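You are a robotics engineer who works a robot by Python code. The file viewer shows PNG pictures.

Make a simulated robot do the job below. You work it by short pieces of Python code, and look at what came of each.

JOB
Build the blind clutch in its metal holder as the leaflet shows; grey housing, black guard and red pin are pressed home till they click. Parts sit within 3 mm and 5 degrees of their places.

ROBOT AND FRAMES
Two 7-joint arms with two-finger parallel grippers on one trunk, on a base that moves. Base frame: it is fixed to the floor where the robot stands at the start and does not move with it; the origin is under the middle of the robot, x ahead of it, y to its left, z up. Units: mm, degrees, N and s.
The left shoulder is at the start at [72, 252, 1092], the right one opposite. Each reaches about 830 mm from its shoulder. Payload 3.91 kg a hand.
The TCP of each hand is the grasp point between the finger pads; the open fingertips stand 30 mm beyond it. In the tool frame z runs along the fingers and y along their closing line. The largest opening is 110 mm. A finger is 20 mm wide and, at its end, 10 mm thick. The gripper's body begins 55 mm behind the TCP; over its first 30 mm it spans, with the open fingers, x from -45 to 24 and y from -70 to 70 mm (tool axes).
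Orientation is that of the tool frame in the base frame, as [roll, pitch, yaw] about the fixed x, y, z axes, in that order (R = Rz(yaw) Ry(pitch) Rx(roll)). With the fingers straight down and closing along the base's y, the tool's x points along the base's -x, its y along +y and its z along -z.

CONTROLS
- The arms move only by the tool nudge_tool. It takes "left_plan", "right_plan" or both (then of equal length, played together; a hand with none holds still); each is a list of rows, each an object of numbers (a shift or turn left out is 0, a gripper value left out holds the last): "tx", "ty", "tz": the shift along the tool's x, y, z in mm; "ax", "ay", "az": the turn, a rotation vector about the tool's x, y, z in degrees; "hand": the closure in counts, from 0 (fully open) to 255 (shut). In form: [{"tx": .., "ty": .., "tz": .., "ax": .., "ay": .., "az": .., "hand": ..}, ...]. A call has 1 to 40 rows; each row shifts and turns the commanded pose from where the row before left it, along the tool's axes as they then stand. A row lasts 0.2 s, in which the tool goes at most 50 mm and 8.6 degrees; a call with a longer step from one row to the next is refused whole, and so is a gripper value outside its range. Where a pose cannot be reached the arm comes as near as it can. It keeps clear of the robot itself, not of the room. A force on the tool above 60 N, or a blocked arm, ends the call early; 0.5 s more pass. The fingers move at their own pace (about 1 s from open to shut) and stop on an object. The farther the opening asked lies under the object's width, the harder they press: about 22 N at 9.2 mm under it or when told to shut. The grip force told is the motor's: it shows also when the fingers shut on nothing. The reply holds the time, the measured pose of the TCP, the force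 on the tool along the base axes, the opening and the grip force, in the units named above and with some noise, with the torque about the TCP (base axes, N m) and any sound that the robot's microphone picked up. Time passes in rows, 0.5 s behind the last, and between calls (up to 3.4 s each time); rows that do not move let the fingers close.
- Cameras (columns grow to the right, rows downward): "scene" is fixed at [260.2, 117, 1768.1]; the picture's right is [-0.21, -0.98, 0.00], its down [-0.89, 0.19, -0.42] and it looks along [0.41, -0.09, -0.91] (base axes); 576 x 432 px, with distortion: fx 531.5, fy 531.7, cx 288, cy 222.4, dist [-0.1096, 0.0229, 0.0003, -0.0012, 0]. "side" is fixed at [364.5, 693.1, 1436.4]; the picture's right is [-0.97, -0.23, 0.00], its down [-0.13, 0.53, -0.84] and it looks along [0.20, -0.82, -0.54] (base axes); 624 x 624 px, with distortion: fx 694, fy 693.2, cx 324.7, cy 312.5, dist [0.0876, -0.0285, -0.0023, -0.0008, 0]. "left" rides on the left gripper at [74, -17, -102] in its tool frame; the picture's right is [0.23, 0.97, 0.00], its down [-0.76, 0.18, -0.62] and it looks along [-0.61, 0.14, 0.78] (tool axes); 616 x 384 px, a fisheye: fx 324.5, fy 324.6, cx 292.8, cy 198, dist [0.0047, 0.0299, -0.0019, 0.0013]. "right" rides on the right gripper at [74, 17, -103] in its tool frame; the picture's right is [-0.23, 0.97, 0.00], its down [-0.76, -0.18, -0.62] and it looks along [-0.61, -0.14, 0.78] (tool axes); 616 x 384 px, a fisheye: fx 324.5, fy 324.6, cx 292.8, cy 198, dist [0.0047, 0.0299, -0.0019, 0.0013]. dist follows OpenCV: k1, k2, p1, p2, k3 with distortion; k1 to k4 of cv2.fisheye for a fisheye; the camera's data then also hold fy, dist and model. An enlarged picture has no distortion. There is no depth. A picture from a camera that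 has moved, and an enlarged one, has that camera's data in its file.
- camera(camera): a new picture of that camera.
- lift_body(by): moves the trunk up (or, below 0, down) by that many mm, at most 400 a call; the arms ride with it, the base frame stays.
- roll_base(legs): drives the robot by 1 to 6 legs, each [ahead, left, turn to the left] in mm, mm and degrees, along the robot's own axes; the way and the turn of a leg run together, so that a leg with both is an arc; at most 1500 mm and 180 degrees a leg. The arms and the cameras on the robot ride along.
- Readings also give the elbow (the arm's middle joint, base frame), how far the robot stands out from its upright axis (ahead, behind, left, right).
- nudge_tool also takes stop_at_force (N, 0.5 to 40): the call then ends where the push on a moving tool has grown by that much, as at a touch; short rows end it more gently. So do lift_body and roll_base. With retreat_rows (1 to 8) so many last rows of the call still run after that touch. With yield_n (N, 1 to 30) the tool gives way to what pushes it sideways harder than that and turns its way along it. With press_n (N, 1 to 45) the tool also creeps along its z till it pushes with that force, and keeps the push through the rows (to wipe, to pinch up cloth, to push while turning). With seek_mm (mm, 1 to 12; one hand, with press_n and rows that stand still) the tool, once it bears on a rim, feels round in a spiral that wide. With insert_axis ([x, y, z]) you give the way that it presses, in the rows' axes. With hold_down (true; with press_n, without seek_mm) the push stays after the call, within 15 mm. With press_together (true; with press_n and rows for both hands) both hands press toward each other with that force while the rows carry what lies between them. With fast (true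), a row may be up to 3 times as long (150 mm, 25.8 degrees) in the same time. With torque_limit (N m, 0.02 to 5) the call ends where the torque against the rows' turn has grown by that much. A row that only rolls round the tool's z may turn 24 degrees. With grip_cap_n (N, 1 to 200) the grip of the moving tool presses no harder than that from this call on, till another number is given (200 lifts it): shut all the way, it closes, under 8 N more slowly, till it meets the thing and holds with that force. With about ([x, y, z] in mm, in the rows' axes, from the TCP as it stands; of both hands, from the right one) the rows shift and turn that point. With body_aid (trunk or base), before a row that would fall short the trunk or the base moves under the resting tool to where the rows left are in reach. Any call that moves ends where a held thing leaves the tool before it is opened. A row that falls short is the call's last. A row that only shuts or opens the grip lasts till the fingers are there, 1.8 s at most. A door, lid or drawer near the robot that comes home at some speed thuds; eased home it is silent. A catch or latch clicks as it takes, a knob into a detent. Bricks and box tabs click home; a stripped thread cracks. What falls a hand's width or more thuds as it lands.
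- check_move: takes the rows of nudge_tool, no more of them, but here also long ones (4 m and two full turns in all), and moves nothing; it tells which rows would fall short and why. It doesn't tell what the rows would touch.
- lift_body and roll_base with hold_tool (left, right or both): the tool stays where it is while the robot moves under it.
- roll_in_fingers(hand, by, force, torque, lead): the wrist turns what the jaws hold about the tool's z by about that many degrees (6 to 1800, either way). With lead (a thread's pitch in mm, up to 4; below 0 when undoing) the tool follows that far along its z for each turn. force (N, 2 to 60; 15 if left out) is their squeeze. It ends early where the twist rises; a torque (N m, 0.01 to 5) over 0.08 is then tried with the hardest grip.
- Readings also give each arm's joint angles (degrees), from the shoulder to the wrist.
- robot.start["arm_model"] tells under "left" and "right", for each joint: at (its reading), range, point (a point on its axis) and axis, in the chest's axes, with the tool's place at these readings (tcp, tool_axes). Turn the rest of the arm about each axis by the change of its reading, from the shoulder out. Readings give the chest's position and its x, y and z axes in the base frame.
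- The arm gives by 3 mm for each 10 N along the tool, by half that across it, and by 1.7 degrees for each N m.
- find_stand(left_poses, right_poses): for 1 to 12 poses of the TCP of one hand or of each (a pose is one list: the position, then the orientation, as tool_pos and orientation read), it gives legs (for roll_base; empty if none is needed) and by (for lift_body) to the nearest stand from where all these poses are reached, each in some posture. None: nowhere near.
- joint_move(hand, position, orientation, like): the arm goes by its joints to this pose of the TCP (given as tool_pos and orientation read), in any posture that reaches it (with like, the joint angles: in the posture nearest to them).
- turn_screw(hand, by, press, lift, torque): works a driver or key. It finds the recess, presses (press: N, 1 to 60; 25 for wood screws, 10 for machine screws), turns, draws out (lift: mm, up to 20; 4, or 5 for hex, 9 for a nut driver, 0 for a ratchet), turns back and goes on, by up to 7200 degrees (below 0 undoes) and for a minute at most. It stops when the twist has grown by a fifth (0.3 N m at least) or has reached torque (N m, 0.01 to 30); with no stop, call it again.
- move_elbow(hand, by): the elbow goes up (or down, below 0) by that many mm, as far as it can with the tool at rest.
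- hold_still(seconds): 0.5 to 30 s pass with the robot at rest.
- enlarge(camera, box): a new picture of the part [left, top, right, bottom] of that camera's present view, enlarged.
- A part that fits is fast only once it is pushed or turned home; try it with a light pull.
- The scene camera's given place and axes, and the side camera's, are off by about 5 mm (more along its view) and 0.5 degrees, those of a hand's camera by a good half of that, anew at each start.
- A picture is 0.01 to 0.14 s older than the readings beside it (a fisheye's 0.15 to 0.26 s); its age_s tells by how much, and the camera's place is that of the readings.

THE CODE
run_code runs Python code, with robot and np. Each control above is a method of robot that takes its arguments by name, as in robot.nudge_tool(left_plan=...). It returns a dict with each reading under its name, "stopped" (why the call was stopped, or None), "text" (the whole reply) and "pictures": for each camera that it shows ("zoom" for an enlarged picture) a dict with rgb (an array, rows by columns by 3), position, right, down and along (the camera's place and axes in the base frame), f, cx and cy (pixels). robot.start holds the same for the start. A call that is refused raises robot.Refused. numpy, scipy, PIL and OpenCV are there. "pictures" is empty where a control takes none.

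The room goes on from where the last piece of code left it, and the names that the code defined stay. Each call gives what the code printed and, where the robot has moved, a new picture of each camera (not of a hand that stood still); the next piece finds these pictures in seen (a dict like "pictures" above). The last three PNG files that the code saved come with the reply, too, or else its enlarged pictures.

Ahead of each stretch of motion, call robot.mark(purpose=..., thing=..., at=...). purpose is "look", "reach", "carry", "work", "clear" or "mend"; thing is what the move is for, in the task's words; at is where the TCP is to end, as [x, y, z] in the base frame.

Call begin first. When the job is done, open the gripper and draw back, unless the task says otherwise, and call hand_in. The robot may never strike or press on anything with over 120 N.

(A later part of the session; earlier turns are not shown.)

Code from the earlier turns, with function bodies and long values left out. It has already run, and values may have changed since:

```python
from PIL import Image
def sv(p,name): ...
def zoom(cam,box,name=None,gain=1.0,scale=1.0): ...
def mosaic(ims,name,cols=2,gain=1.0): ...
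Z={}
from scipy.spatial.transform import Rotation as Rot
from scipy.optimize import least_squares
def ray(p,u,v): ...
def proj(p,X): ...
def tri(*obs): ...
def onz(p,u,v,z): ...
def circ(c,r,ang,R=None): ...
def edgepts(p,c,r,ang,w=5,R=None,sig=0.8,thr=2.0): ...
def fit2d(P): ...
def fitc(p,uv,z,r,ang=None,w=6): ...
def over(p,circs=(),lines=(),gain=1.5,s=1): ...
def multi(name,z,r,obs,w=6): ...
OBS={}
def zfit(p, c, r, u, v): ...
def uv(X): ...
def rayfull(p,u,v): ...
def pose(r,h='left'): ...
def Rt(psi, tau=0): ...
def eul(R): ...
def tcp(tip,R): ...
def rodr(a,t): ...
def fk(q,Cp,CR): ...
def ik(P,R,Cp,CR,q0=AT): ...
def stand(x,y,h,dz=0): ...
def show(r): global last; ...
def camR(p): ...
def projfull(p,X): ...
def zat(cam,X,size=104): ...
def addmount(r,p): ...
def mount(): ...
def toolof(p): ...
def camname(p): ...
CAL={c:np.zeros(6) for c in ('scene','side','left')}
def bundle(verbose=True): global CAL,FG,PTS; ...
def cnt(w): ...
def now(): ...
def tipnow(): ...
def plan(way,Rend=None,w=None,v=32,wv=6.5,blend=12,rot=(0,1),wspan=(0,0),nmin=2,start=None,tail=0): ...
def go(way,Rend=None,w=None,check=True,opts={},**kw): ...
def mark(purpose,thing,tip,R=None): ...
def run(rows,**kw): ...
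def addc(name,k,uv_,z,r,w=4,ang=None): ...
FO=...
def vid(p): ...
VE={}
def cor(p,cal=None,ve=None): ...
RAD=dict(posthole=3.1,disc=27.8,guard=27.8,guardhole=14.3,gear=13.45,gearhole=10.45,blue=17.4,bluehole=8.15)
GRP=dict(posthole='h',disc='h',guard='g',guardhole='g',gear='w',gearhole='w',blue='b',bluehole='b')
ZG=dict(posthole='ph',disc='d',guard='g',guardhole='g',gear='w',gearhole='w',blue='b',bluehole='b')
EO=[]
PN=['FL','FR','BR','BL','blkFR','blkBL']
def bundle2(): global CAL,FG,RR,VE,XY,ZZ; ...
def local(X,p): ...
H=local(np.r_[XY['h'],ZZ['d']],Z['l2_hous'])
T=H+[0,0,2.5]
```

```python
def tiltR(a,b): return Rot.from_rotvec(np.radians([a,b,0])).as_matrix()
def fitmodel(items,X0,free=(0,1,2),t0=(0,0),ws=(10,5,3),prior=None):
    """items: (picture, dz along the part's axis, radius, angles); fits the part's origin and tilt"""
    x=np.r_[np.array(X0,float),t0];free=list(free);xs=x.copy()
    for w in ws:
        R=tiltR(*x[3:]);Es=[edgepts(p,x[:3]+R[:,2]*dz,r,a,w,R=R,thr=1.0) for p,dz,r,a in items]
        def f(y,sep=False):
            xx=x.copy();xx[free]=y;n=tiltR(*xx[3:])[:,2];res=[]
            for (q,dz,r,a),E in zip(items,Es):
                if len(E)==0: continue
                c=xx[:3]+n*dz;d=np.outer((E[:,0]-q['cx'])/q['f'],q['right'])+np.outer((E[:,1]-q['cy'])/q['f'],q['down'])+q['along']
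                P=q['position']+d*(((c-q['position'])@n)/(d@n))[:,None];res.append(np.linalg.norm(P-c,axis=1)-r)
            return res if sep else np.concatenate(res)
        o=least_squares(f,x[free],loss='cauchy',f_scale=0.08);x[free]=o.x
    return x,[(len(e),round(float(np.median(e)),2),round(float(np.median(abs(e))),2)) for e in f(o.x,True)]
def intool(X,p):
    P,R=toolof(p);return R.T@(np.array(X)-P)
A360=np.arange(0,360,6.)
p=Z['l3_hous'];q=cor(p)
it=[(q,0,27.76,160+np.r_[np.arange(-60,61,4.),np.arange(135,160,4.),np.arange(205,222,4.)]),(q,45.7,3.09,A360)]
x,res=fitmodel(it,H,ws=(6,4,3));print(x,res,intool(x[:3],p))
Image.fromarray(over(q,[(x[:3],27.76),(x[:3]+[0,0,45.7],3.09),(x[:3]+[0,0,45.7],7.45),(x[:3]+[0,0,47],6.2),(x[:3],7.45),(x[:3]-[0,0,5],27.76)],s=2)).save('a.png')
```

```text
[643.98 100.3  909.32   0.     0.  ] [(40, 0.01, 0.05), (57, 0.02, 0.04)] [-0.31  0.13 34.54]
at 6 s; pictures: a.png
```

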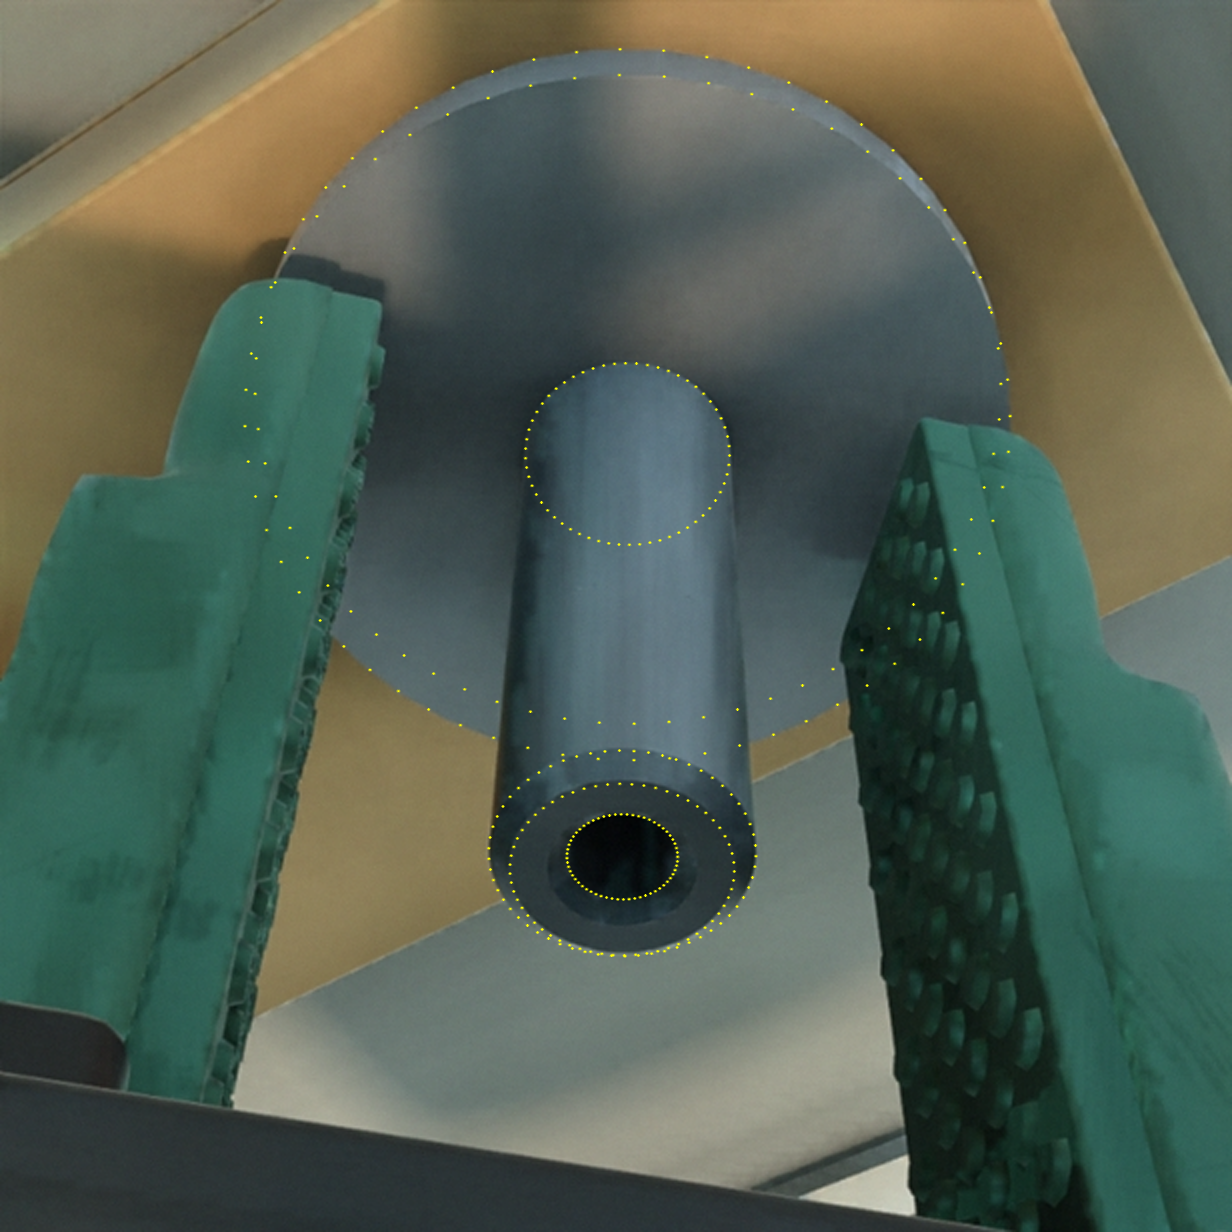

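```python
p2=Z['l2_hous'];q2=cor(p2)
x2,res=fitmodel([(q2,0,27.76,-20+np.r_[np.arange(-100,-25,4.),np.arange(28,101,4.)]),(q2,45.7,3.09,A360)],H,ws=(6,4,3));print(x2,res,intool(x2[:3],p2))
mark("reach","grey housing",[643.6,100.3,912.3])
r=run([{'tz':2.0,'hand':cnt(24)},{'hand':255}])
Z['l4_hous']=zoom('left',[200,80,380,260])
mark("carry","grey housing",[643.6,100.3,945])
r=run([{'tz':-3},{'tz':-6},{'tz':-9},{'tz':-9},{'tz':-6}],stop_at_force=15)
Z['l5_hous']=zoom('left',[200,20,440,260],'a.png',gain=1.7)
```

```text
[642.96  99.99 911.44   0.     0.  ] [(38, -0.02, 0.04), (60, 0.03, 0.03)] [ -1.28   0.23 104.22]
stopped: None | t 6.4 | tcp [644.1, 99.2, 942.3] [-180.0, 0.1, 160.0] | tip [644.15  99.18 912.3 ] | F [-0.2, -0.3, 0.7] [-0.02, -0.03, 0.01] | w 14.1 22.2 | q [128.8, 50.0, -95.4, 95.9, -84.5, 90.6, -134.2]
  >> left joints allow a turn about the tool's z of: [30.0, -310.0]
   tip(cam) [643.33 100.52 913.15] [179.88  -0.05 159.91]
stopped: None | t 8.3 | tcp [643.6, 98.9, 975.7] [-180.0, 0.0, 160.0] | tip [643.6  98.9 945.7] | F [0.7, -0.6, -0.3] [0.0, 0.0, 0.02] | w 14.1 21.7 | q [133.1, 49.4, -95.4, 95.0, -81.4, 93.6, -134.5]
  >> left joints allow a turn about the tool's z of: [30.0, -310.0]
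   tip(cam) [644.44 100.19 944.92] [179.94   0.02 159.94]
at 8 s; pictures: scene, left, side, a.png
```

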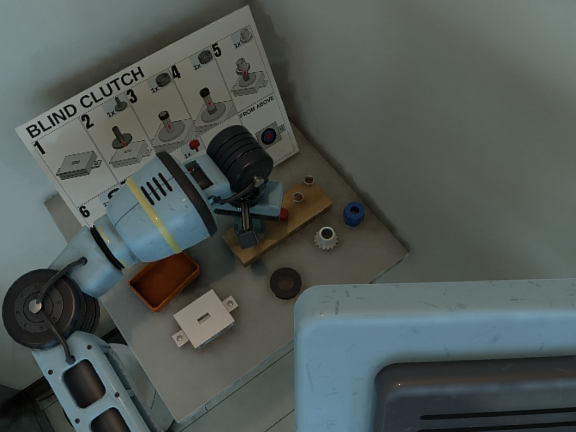

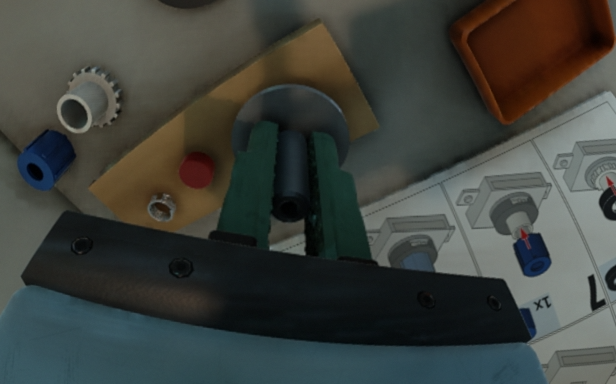

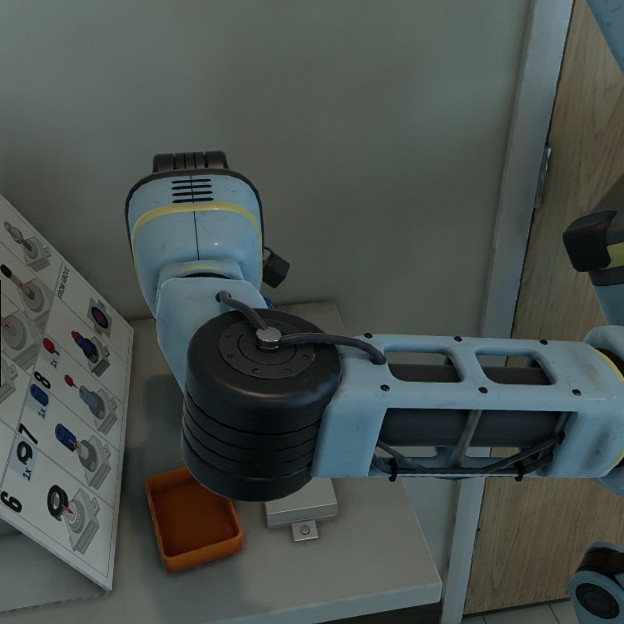

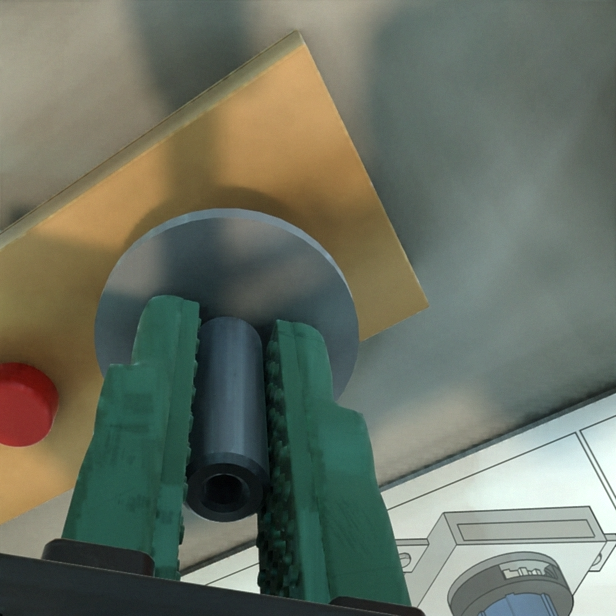

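```python
HC=np.r_[np.mean([XY[k] for k in ['FL','FR','BR','BL']],0),903.5];print(HC)
T=np.r_[HC[:2]+36*np.array([np.cos(np.radians(-22)),np.sin(np.radians(-22))]),942]
mark("carry","grey housing",T)
r=go([T],Rt(-20),v=30)
Z['l6_hold']=zoom('left',[200,0,420,220],'a.png',gain=1.5,scale=2)
Z['c6_blk']=zat('scene',[643,100,906],96);Z['s6_blk']=zat('side',[643,100,906])
mosaic([Z['c6_blk']['rgb'],Z['s6_blk']['rgb']],'b.png',gain=1.7)
```

```text
[513.72 203.82 903.5 ]
check: 6 rows; every row is in reach
stopped: None | t 9.9 | tcp [545.5, 190.1, 973.7] [-180.0, 0.1, 160.0] | tip [545.55 190.08 943.7 ] | F [0.4, -1.1, -1.1] [0.02, -0.01, 0.0] | w 14.1 22.2 | q [135.7, 71.2, -94.6, 121.7, -80.6, 95.9, -129.1]
  >> left joints allow a turn about the tool's z of: [40.0, -300.0]
   tip(cam) [545.63 190.33 942.39] [179.91  -0.09 159.93]
at 10 s; pictures: scene, left, side, a.png, b.png
```

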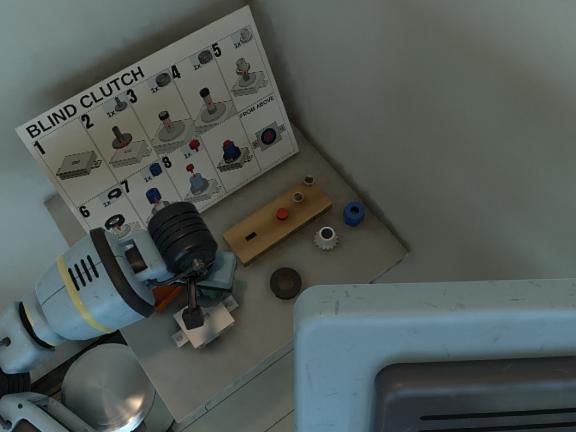

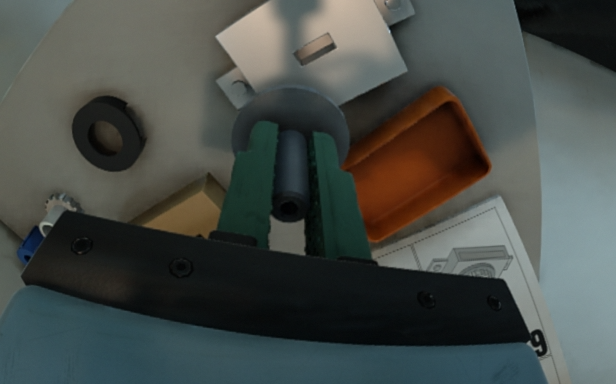

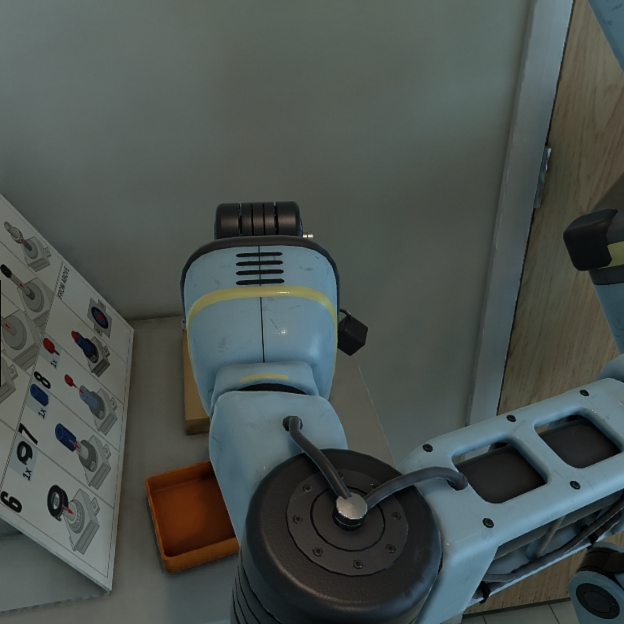

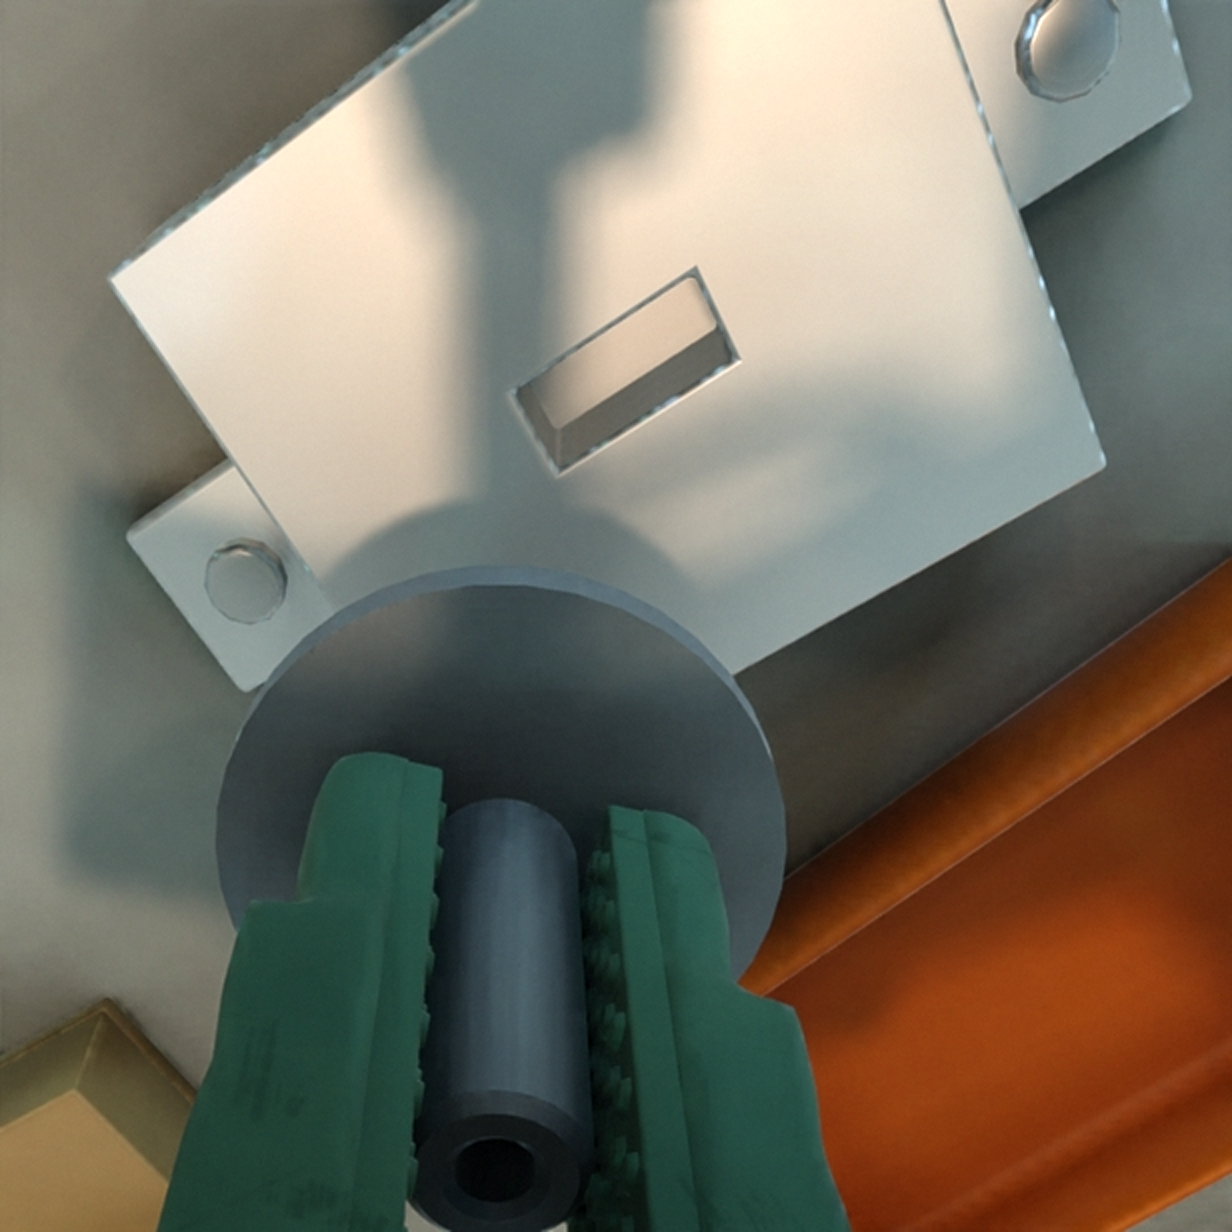

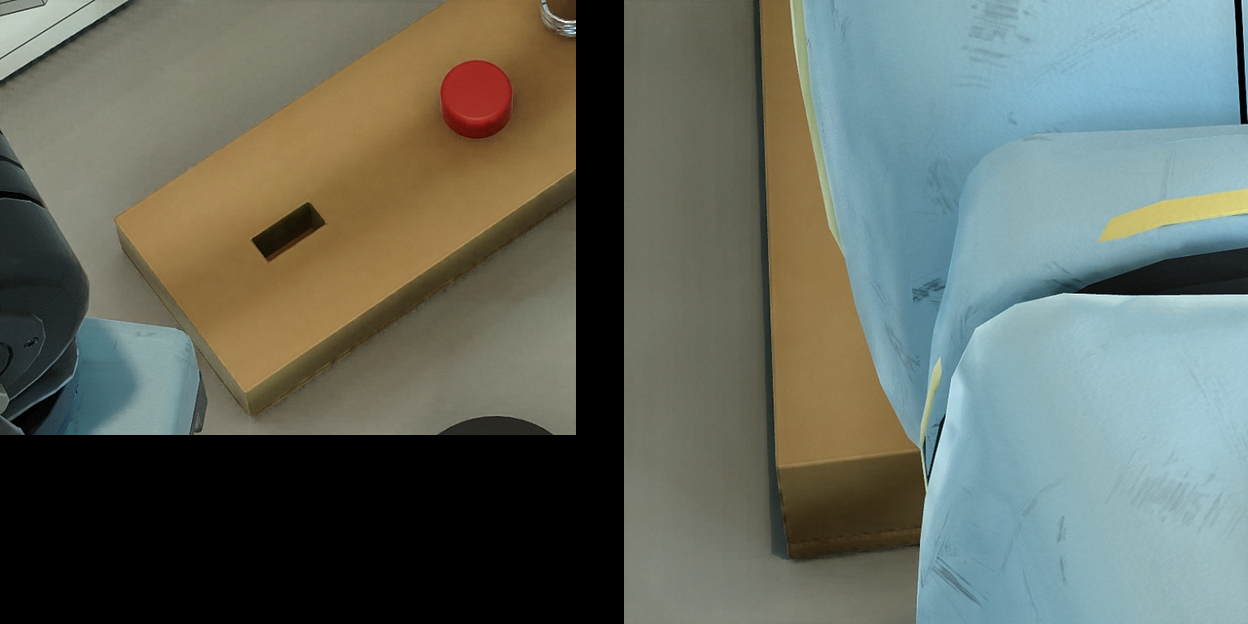

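```python
def az(d): return np.degrees(np.arctan2(d[1],d[0]))
q=cor(Z['c6_blk']);B=np.array([onz(q,*a,906) for a in [(251,239),(309,202),(326,224),(268,262)]]);print(B,B.mean(0),az(B[0]-B[1]+B[3]-B[2])-90,np.linalg.norm(B[0]-B[1]),np.linalg.norm(B[1]-B[2]))
print('block edge',az(onz(q,115,217,906)-onz(q,443,0,906))-90)
q=cor(Z['c_hold']);print('holder edge',az(onz(q,111,201,904)-onz(q,346,42,904))-90)
p=Z['l6_hold'];q=cor(p)
h=lambda a:((a[0]+.5)/2-.5,(a[1]+.5)/2-.5)
for z in (904.7,903,901.5):
    Sx=np.array([onz(q,*h(a),z) for a in [(507,391),(697,265),(742,362),(557,478)]]);FR=onz(q,*h((108,278)),z);BL=onz(q,*h((1107,466)),z)
    print(z,Sx.mean(0),(FR+BL)/2,np.linalg.norm(FR-BL),np.linalg.norm(XY['FR']-XY['BL']),az(Sx[1]-Sx[0]+Sx[2]-Sx[3])-90,np.linalg.norm(Sx[0]-Sx[1]),np.linalg.norm(Sx[1]-Sx[2]),az(BL-onz(q,*h((737,673)),z))-90)
Z['l6_h']=zoom('left',[210,70,370,230]);p=Z['l6_h'];q=cor(p);P,R=toolof(p)
def hitems(q,psi=-20): return [(q,0,27.76,psi+180+np.r_[np.arange(-50,51,4.),np.arange(90,115,3.),np.arange(-100,-75,3.)]),(q,-5,27.76,psi+190+np.arange(-45,46,4.)),(q,45.7,3.09,A360)]
for fr in [(0,1,2),(0,1,2,3,4)]:
    x,res=fitmodel(hitems(q),P+R@[-.3,0,32.5],free=fr,ws=(5,4,3));print(x,res,intool(x[:3],p))
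Image.fromarray(over(q,[(x[:3],27.76),(x[:3]+tiltR(*x[3:])@[0,0,45.7],3.09),(x[:3],7.45),(x[:3]-[0,0,5],27.76)],s=2,gain=2.2)).save('a.png')
q5=cor(Z['l5_hous']);print('block edge by hand cam',az(onz(q5,428,306,905)-onz(q5,303,45,905)),az(onz(q5,303,45,905)-onz(q5,0,250,905))-90)
Z['l6_guard']=zoom('left',[55,82,159,186],'b.png',gain=2.5)
```

```text
[[643.29 110.81 906.  ]
 [651.55  91.77 906.  ]
 [643.44  88.13 906.  ]
 [634.93 107.2  906.  ]] [643.3   99.48 906.  ] 23.740819640282155 20.75860449072938 8.886256369097309
block edge 24.92086456279779
holder edge 24.367679746456844
904.7 [511.19 206.71 904.7 ] [511.12 206.81 904.7 ] 103.06977705315838 104.49979446204762 24.406586869508544 21.643270102893375 10.047450721055672 24.51284627093348
903 [511.58 206.78 903.  ] [511.51 206.88 903.  ] 104.11487773585274 104.49979446204762 24.406586869508487 21.86272722220589 10.149329253329007 24.512846270933423
901.5 [511.92 206.84 901.5 ] [511.85 206.94 901.5 ] 105.03702539705357 104.49979446204762 24.40658686950853 22.056365856893443 10.239222075923085 24.512846270933593
[545.91 189.95 939.98   0.     0.  ] [(44, 0.0, 0.03), (23, 0.01, 0.03), (59, 0.01, 0.04)] [-0.4  -0.27 32.41]
[545.91 189.99 939.99   0.14  -0.05] [(43, -0.0, 0.03), (23, 0.02, 0.02), (60, 0.02, 0.03)] [-0.39 -0.23 32.4 ]
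block edge by hand cam 24.615252233454143 24.409398484501196
at 10 s; pictures: a.png, b.png
```

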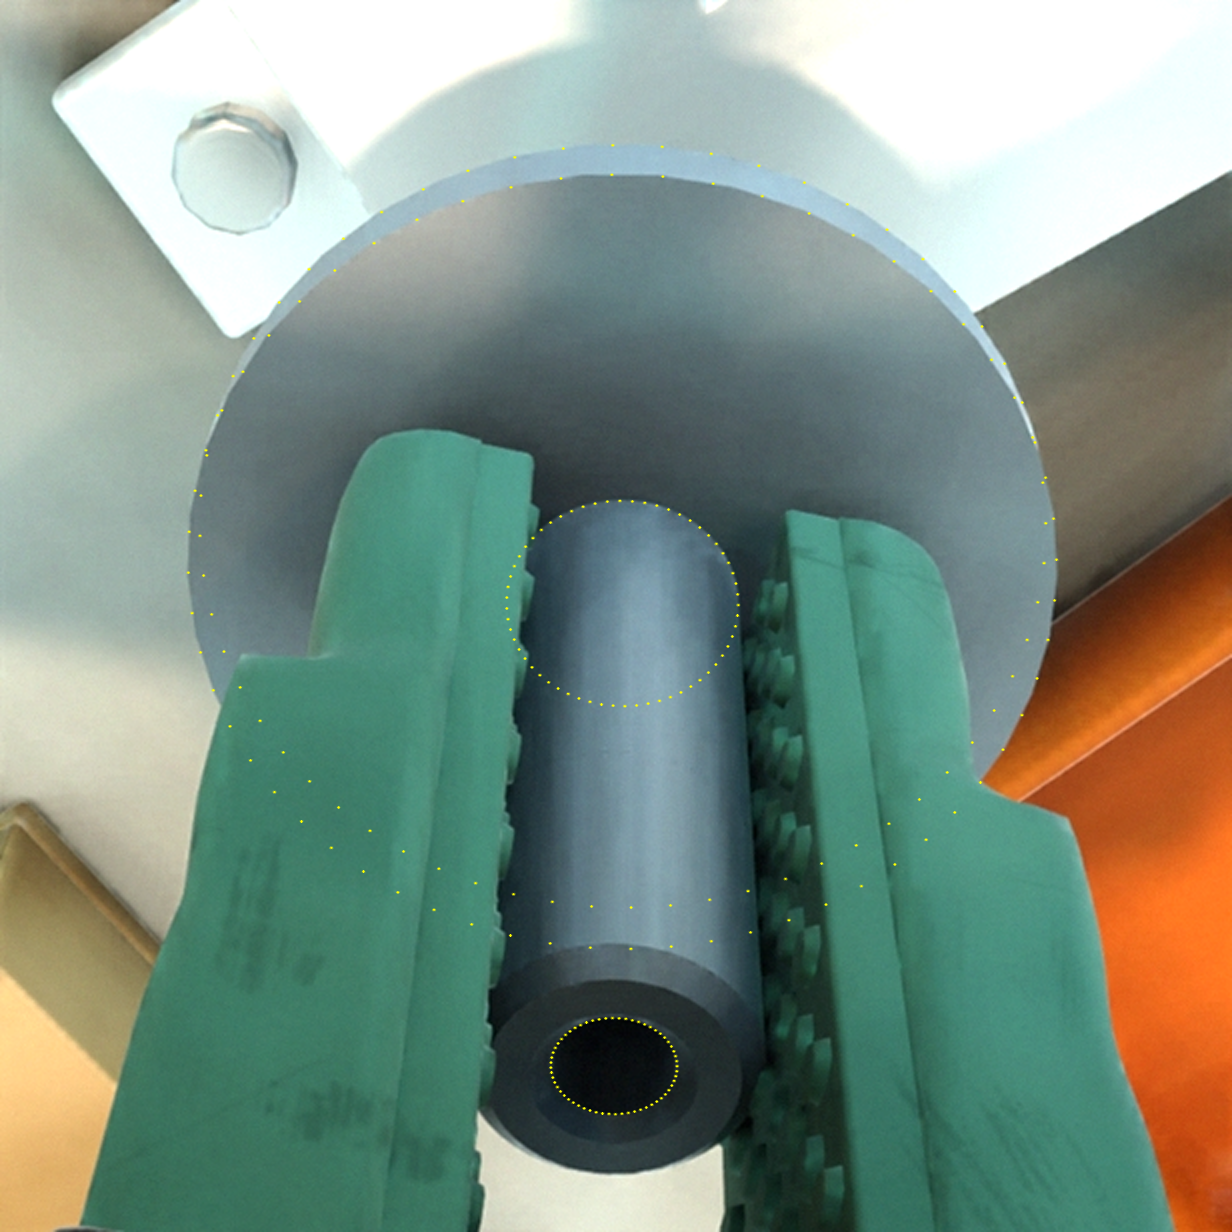

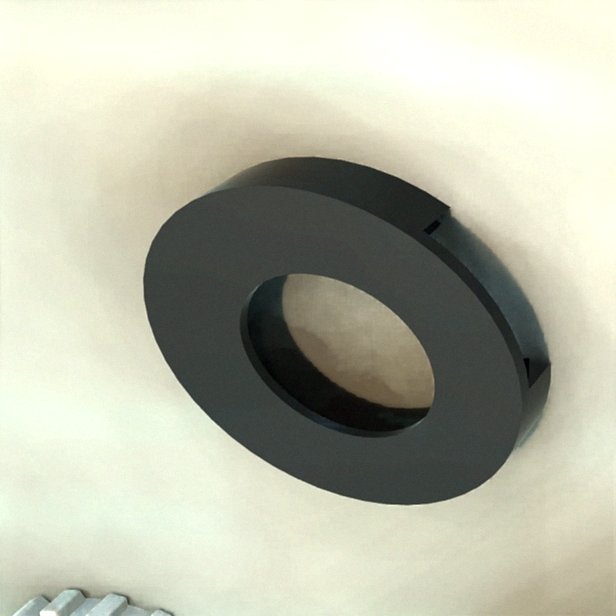

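```python
def addE(n,p,c,r,ang,w=5):
    q=cor(p);E=edgepts(q,c,r,ang,w,thr=1);EO.append((n,p,E))
x3=np.array([643.98,100.3,909.32])
addE('disc',Z['l3_hous'],x3,27.76,160+np.r_[np.arange(-60,61,4.),np.arange(135,160,4.),np.arange(205,222,4.)],3);addE('posthole',Z['l3_hous'],x3+[0,0,45.7],3.09,A360,3)
p=Z['l6_guard'];q=cor(p);c=onz(q,338,352,893);a0=az(c-q['position'])
x,res=fitmodel([(q,0,27.72,a0+np.arange(-100,101,5.)),(q,0,14.24,a0+np.arange(130,231,5.))],c,ws=(14,8,4,3));print(x,res)
addE('guard',p,x[:3],27.72,a0+np.arange(-100,101,5.),3);addE('guardhole',p,x[:3],14.24,a0+np.arange(130,231,5.),3)
OBS['FR'].append((Z['l6_hold'],*h((109,278))));OBS['BL'].append((Z['l6_hold'],*h((1106,465))))
FO.pop(-1)
FO+=[(Z['l6_h'],Z['l6_h'],*h((536,454)),1,-1,14.1),(Z['l6_h'],Z['l6_h'],*h((786,508)),1,1,14.1)]
import io,contextlib
b=io.StringIO()
with contextlib.redirect_stdout(b): bundle2()
print(b.getvalue().replace('np.float64',''))
```

```text
[547.95  59.11 892.07   0.     0.  ] [(41, 0.0, 0.03), (21, -0.02, 0.04)]
posthole side ((364.0), (693.0), (1436.0)) mean -0.06 rms 0.12
posthole left ((360.0), (144.0), (1300.0)) mean -0.01 rms 0.07
posthole scene ((260.0), (117.0), (1768.0)) mean 0.02 rms 0.07
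posthole left ((567.0), (110.0), (1118.0)) mean 0.03 rms 0.04
disc side ((364.0), (693.0), (1436.0)) mean -0.00 rms 0.06
disc left ((360.0), (144.0), (1300.0)) mean -0.01 rms 0.07
disc scene ((260.0), (117.0), (1768.0)) mean 0.01 rms 0.08
disc left ((422.0), (25.0), (1299.0)) mean 0.01 rms 0.06
disc left ((567.0), (110.0), (1118.0)) mean -0.02 rms 0.03
guard side ((364.0), (693.0), (1436.0)) mean 0.02 rms 0.06
guard left ((360.0), (144.0), (1300.0)) mean 0.07 rms 0.09
guard scene ((260.0), (117.0), (1768.0)) mean -0.05 rms 0.29
guard left ((422.0), (25.0), (1299.0)) mean -0.06 rms 0.09
guardhole side ((364.0), (693.0), (1436.0)) mean 0.01 rms 0.08
guardhole left ((360.0), (144.0), (1300.0)) mean 0.01 rms 0.19
guardhole scene ((260.0), (117.0), (1768.0)) mean -0.07 rms 0.24
gear side ((364.0), (693.0), (1436.0)) mean 0.02 rms 0.07
gear scene ((260.0), (117.0), (1768.0)) mean -0.01 rms 0.08
gear left ((422.0), (25.0), (1299.0)) mean 0.01 rms 0.13
gear left ((567.0), (110.0), (1118.0)) mean -0.01 rms 0.04
gearhole side ((364.0), (693.0), (1436.0)) mean -0.01 rms 0.06
gearhole scene ((260.0), (117.0), (1768.0)) mean -0.01 rms 0.07
gearhole left ((422.0), (25.0), (1299.0)) mean 0.01 rms 0.05
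gearhole left ((567.0), (110.0), (1118.0)) mean 0.00 rms 0.04
blue side ((364.0), (693.0), (1436.0)) mean 0.01 rms 0.17
blue scene ((260.0), (117.0), (1768.0)) mean 0.05 rms 0.22
blue left ((422.0), (25.0), (1299.0)) mean 0.01 rms 0.15
blue left ((567.0), (110.0), (1118.0)) mean 0.01 rms 0.14
bluehole side ((364.0), (693.0), (1436.0)) mean 0.01 rms 0.08
bluehole scene ((260.0), (117.0), (1768.0)) mean -0.01 rms 0.11
bluehole left ((422.0), (25.0), (1299.0)) mean -0.01 rms 0.06
bluehole left ((567.0), (110.0), (1118.0)) mean 0.01 rms 0.05
disc left ((569.0), (110.0), (1046.0)) mean -0.00 rms 0.12
posthole left ((569.0), (110.0), (1046.0)) mean 0.01 rms 0.06
guard left ((471.0), (200.0), (1075.0)) mean 0.00 rms 0.04
guardhole left ((471.0), (200.0), (1075.0)) mean 0.01 rms 0.04
finger left [-0.1  -0.04]
finger left [ 0.25 -0.87]
finger left [-0.29 -0.5 ]
finger left [-0.17  0.86]
finger side [-0.34 -0.17]
finger side [-0.17 -0.86]
finger scene [ 1.3  -0.53]
finger left [0.22 0.01]
finger left [-0.05 -0.46]
finger left [-0.1   0.38]
finger left [0.44 0.38]
{'scene': array([ 0.13, -1.7 , -7.75,  0.15,  0.02, -0.31]), 'side': array([-1.81,  1.11,  2.23, -0.05, -0.13, -0.23]), 'left': array([ 0.89,  0.17,  3.03, -0.03, -0.18, -0.01])}
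[ 9.73  0.83 29.96]
{((360.0), (144.0), (1300.0)): array([-0.29, -0.37, -0.59,  0.06, -0.01, -0.1 ]), ((422.0), (25.0), (1299.0)): array([ 0.49, -0.21, -0.51,  0.05,  0.03,  0.11]), ((471.0), (200.0), (1075.0)): array([-1.17,  2.41,  0.28, -0.1 , -0.03, -0.15]), ((567.0), (110.0), (1118.0)): array([ 0.32, -0.11,  1.44, -0.08, -0.04,  0.02]), ((569.0), (110.0), (1046.0)): array([-0.23,  0.45, -0.51,  0.01, -0.  ,  0.01])}
{'b': array([651.92, -93.09]), 'g': array([550.82,  56.58]), 'h': array([644.44,  99.99]), 'w': array([618.45, -33.13]), 'FL': array([465.99, 226.72]), 'FR': array([498.96, 154.72]), 'BR': array([561.87, 183.36]), 'BL': array([529.09, 255.55]), 'blkFR': array([678.48, -58.85]), 'blkBL': array([659.31, 150.6 ])}
{'b': (913.33), 'd': (909.25), 'g': (892.83), 'ph': (955.29), 'w': (911.34), 'hold': (902.21), 'blk': (904.1)}
{'posthole': (3.11), 'disc': (27.95), 'guard': (27.92), 'guardhole': (14.33), 'gear': (13.49), 'gearhole': (10.48), 'blue': (17.47), 'bluehole': (8.19)}
at 10 s; pictures: none, as the robot has not moved
```

```python
def rel(d,Rend=None,**kw):
    """move by offsets in base axes from where the tool stands"""
    T,R=tipnow();d=np.atleast_2d(np.array(d,float))
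    return go([T+x for x in d],Rend,start=(T,R),**kw)
T,R=tipnow();d=np.array([-34.45,16.9,-12])
mark("carry","grey housing",T+d)
r=rel([d],v=14)
Z['l7_hold']=zoom('left',[170,20,410,260],'a.png',gain=1.5,scale=2)
```

```text
check: 4 rows; every row is in reach
stopped: None | t 11.1 | tcp [511.1, 206.1, 961.1] [-180.0, 0.0, 160.0] | tip [511.1 206.1 931.1] | F [-0.8, 0.2, -0.4] [0.02, 0.02, 0.0] | w 14.1 21.6 | q [134.5, 77.1, -94.0, 129.6, -81.3, 95.5, -127.0]
  >> left joints allow a turn about the tool's z of: [40.0, -300.0]
   tip(cam) [510.   207.58 932.05] [179.99  -0.03 159.92]
at 11 s; pictures: scene, left, side, a.png
```

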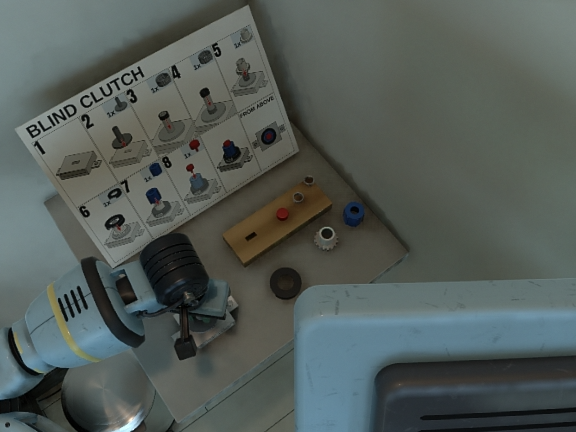

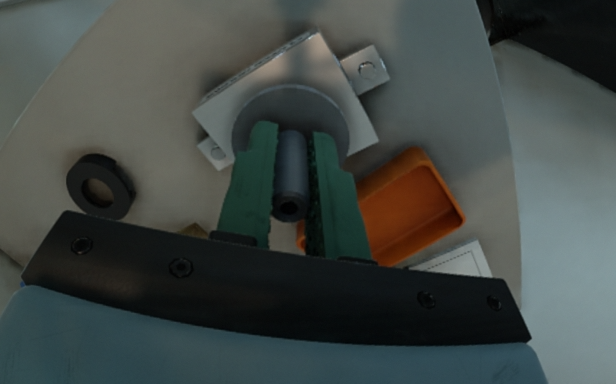

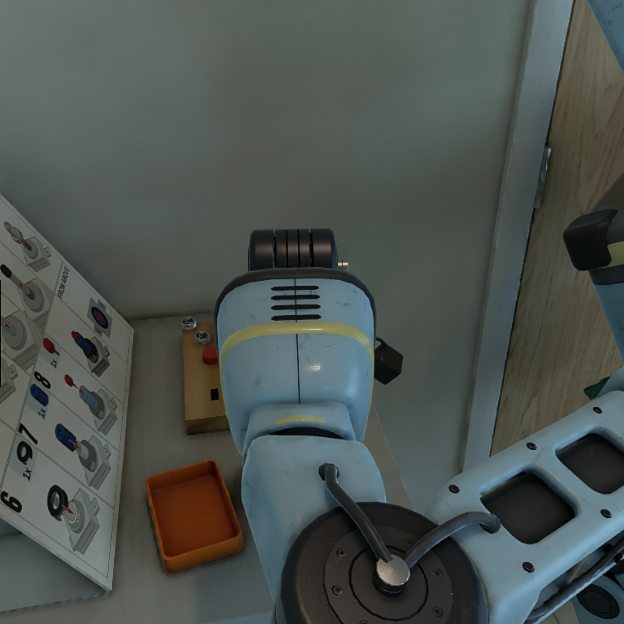

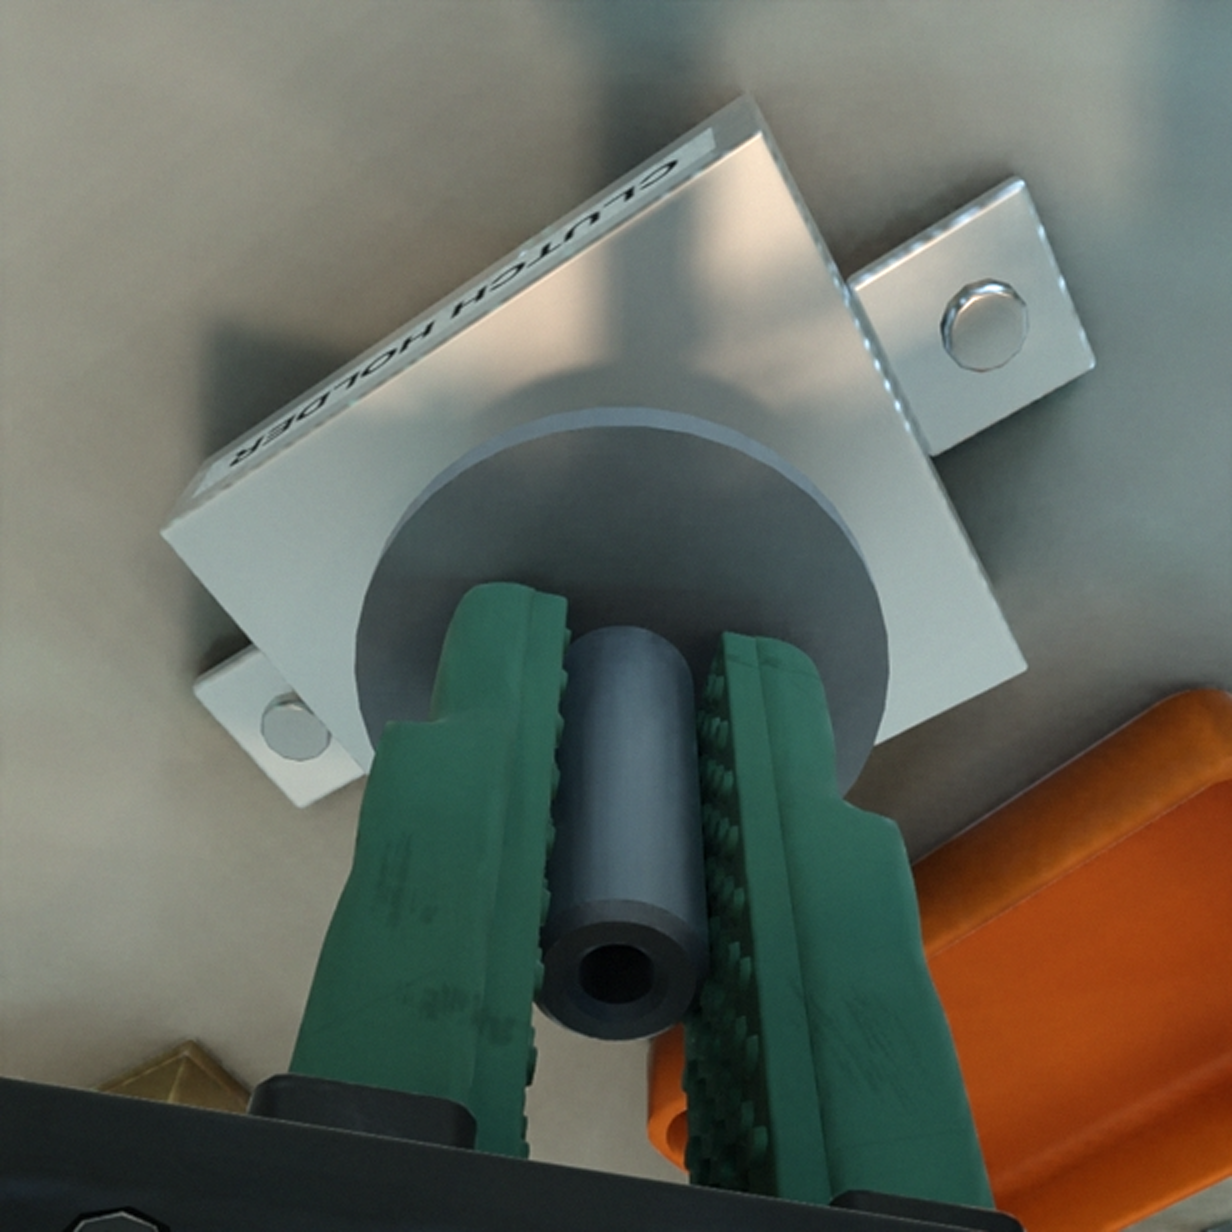

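```python
DIAG=np.linalg.norm(XY['FR']-XY['BL'])
def holder_from(q,fr,bl):
    z=902.
    for i in range(4):
        a=onz(q,*fr,z);b=onz(q,*bl,z);z=q['position'][2]-(q['position'][2]-z)*DIAG/np.linalg.norm(a-b)
    return (a+b)/2,az(b-a)-az(XY['BL']-XY['FR'])
RD,RH,DH=27.95,3.11,46.04
def hitems(q,psi=-20): return [(q,0,RD,psi+180+np.r_[np.arange(-50,51,4.),np.arange(90,115,3.),np.arange(-100,-75,3.)]),(q,-5,RD,psi+190+np.arange(-45,46,4.)),(q,DH,RH,A360)]
p=Z['l7_hold'];q=cor(p);P,R=toolof(p)
c,a=holder_from(q,h((160,532)),h((1029,669)));print(c,a,onz(q,*h((763,130)),c[2])-c,XY['FL']-(XY['FR']+XY['BL'])/2)
x,res=fitmodel(hitems(q),P+R@[-.8,0,33.2],ws=(5,4,3));print(x,res,intool(x[:3],p),'offset',c-x[:3],R.T@(c-x[:3]))
Z['c7']=zat('scene',[513,205,915],96);qs=cor(Z['c7'])
HM=np.r_[(XY['FR']+XY['BL']+XY['FL']+XY['BR'])/4,ZZ['hold']]
Image.fromarray(over(qs,[(HM+x[:3]-c,RD),(HM+x[:3]-c-[0,0,5],RD)],lines=[[np.r_[XY[k],ZZ['hold']] for k in ['FL','FR','BR','BL','FL']]],s=2,gain=2)).save('a.png')
```

```text
[512.51 205.06 904.  ] -0.0009194182879213031 [-47.8   21.67   0.  ] [-48.03  21.58]
[510.81 207.09 928.77   0.     0.  ] [(44, -0.0, 0.05), (23, 0.0, 0.04), (60, 0.01, 0.05)] [-0.93 -0.19 33.27] offset [  1.71  -2.02 -24.77] [-2.31 -1.32 24.77]
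at 11 s; pictures: a.png
```

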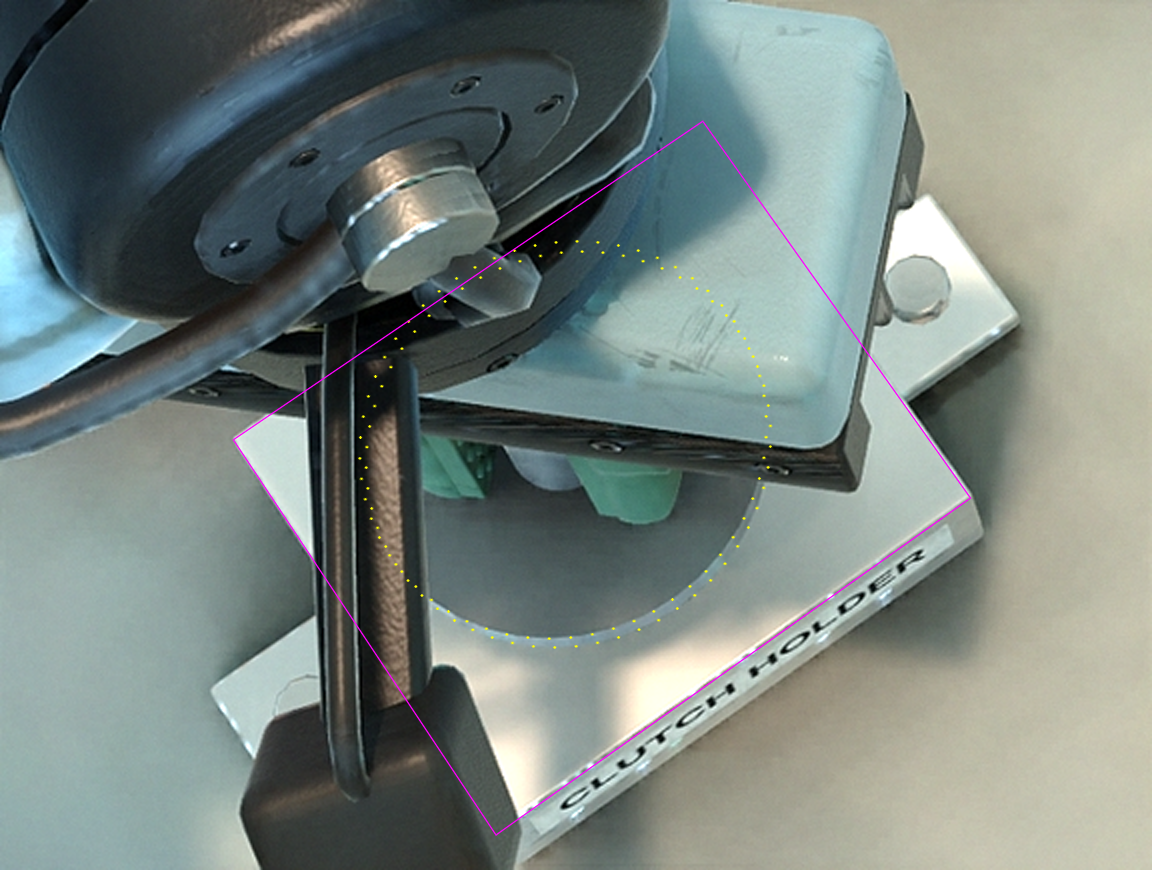

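```python
def linefit_holder(q,c,yaw=24.4,ws=(8,4,3)):
    """fit the holder's top by its outer silhouette edges (right, back-left pieces, left)"""
    hu=np.linalg.norm(XY['FR']-XY['BR'])/2;hv=np.linalg.norm(XY['FR']-XY['FL'])/2
    return hu,hv
mark("carry","grey housing",[512.3,205.2,928])
r=rel([[1.7,-2.0,-3]],check=False,v=3)
Z['l8_hold']=zoom('left',[170,20,410,260],'a.png',gain=1.5,scale=2)
```

```text
stopped: None | t 11.8 | tcp [512.2, 203.6, 956.0] [-180.0, 0.0, 160.0] | tip [512.2 203.6 926. ] | F [0.2, 0.0, -0.6] [0.0, 0.0, 0.02] | w 14.1 22.4 | q [133.9, 76.7, -94.3, 129.4, -81.9, 95.0, -127.0]
  >> left joints allow a turn about the tool's z of: [40.0, -300.0]
   tip(cam) [512.94 205.77 925.69] [180.    -0.14 159.93]
at 12 s; pictures: scene, left, side, a.png
```

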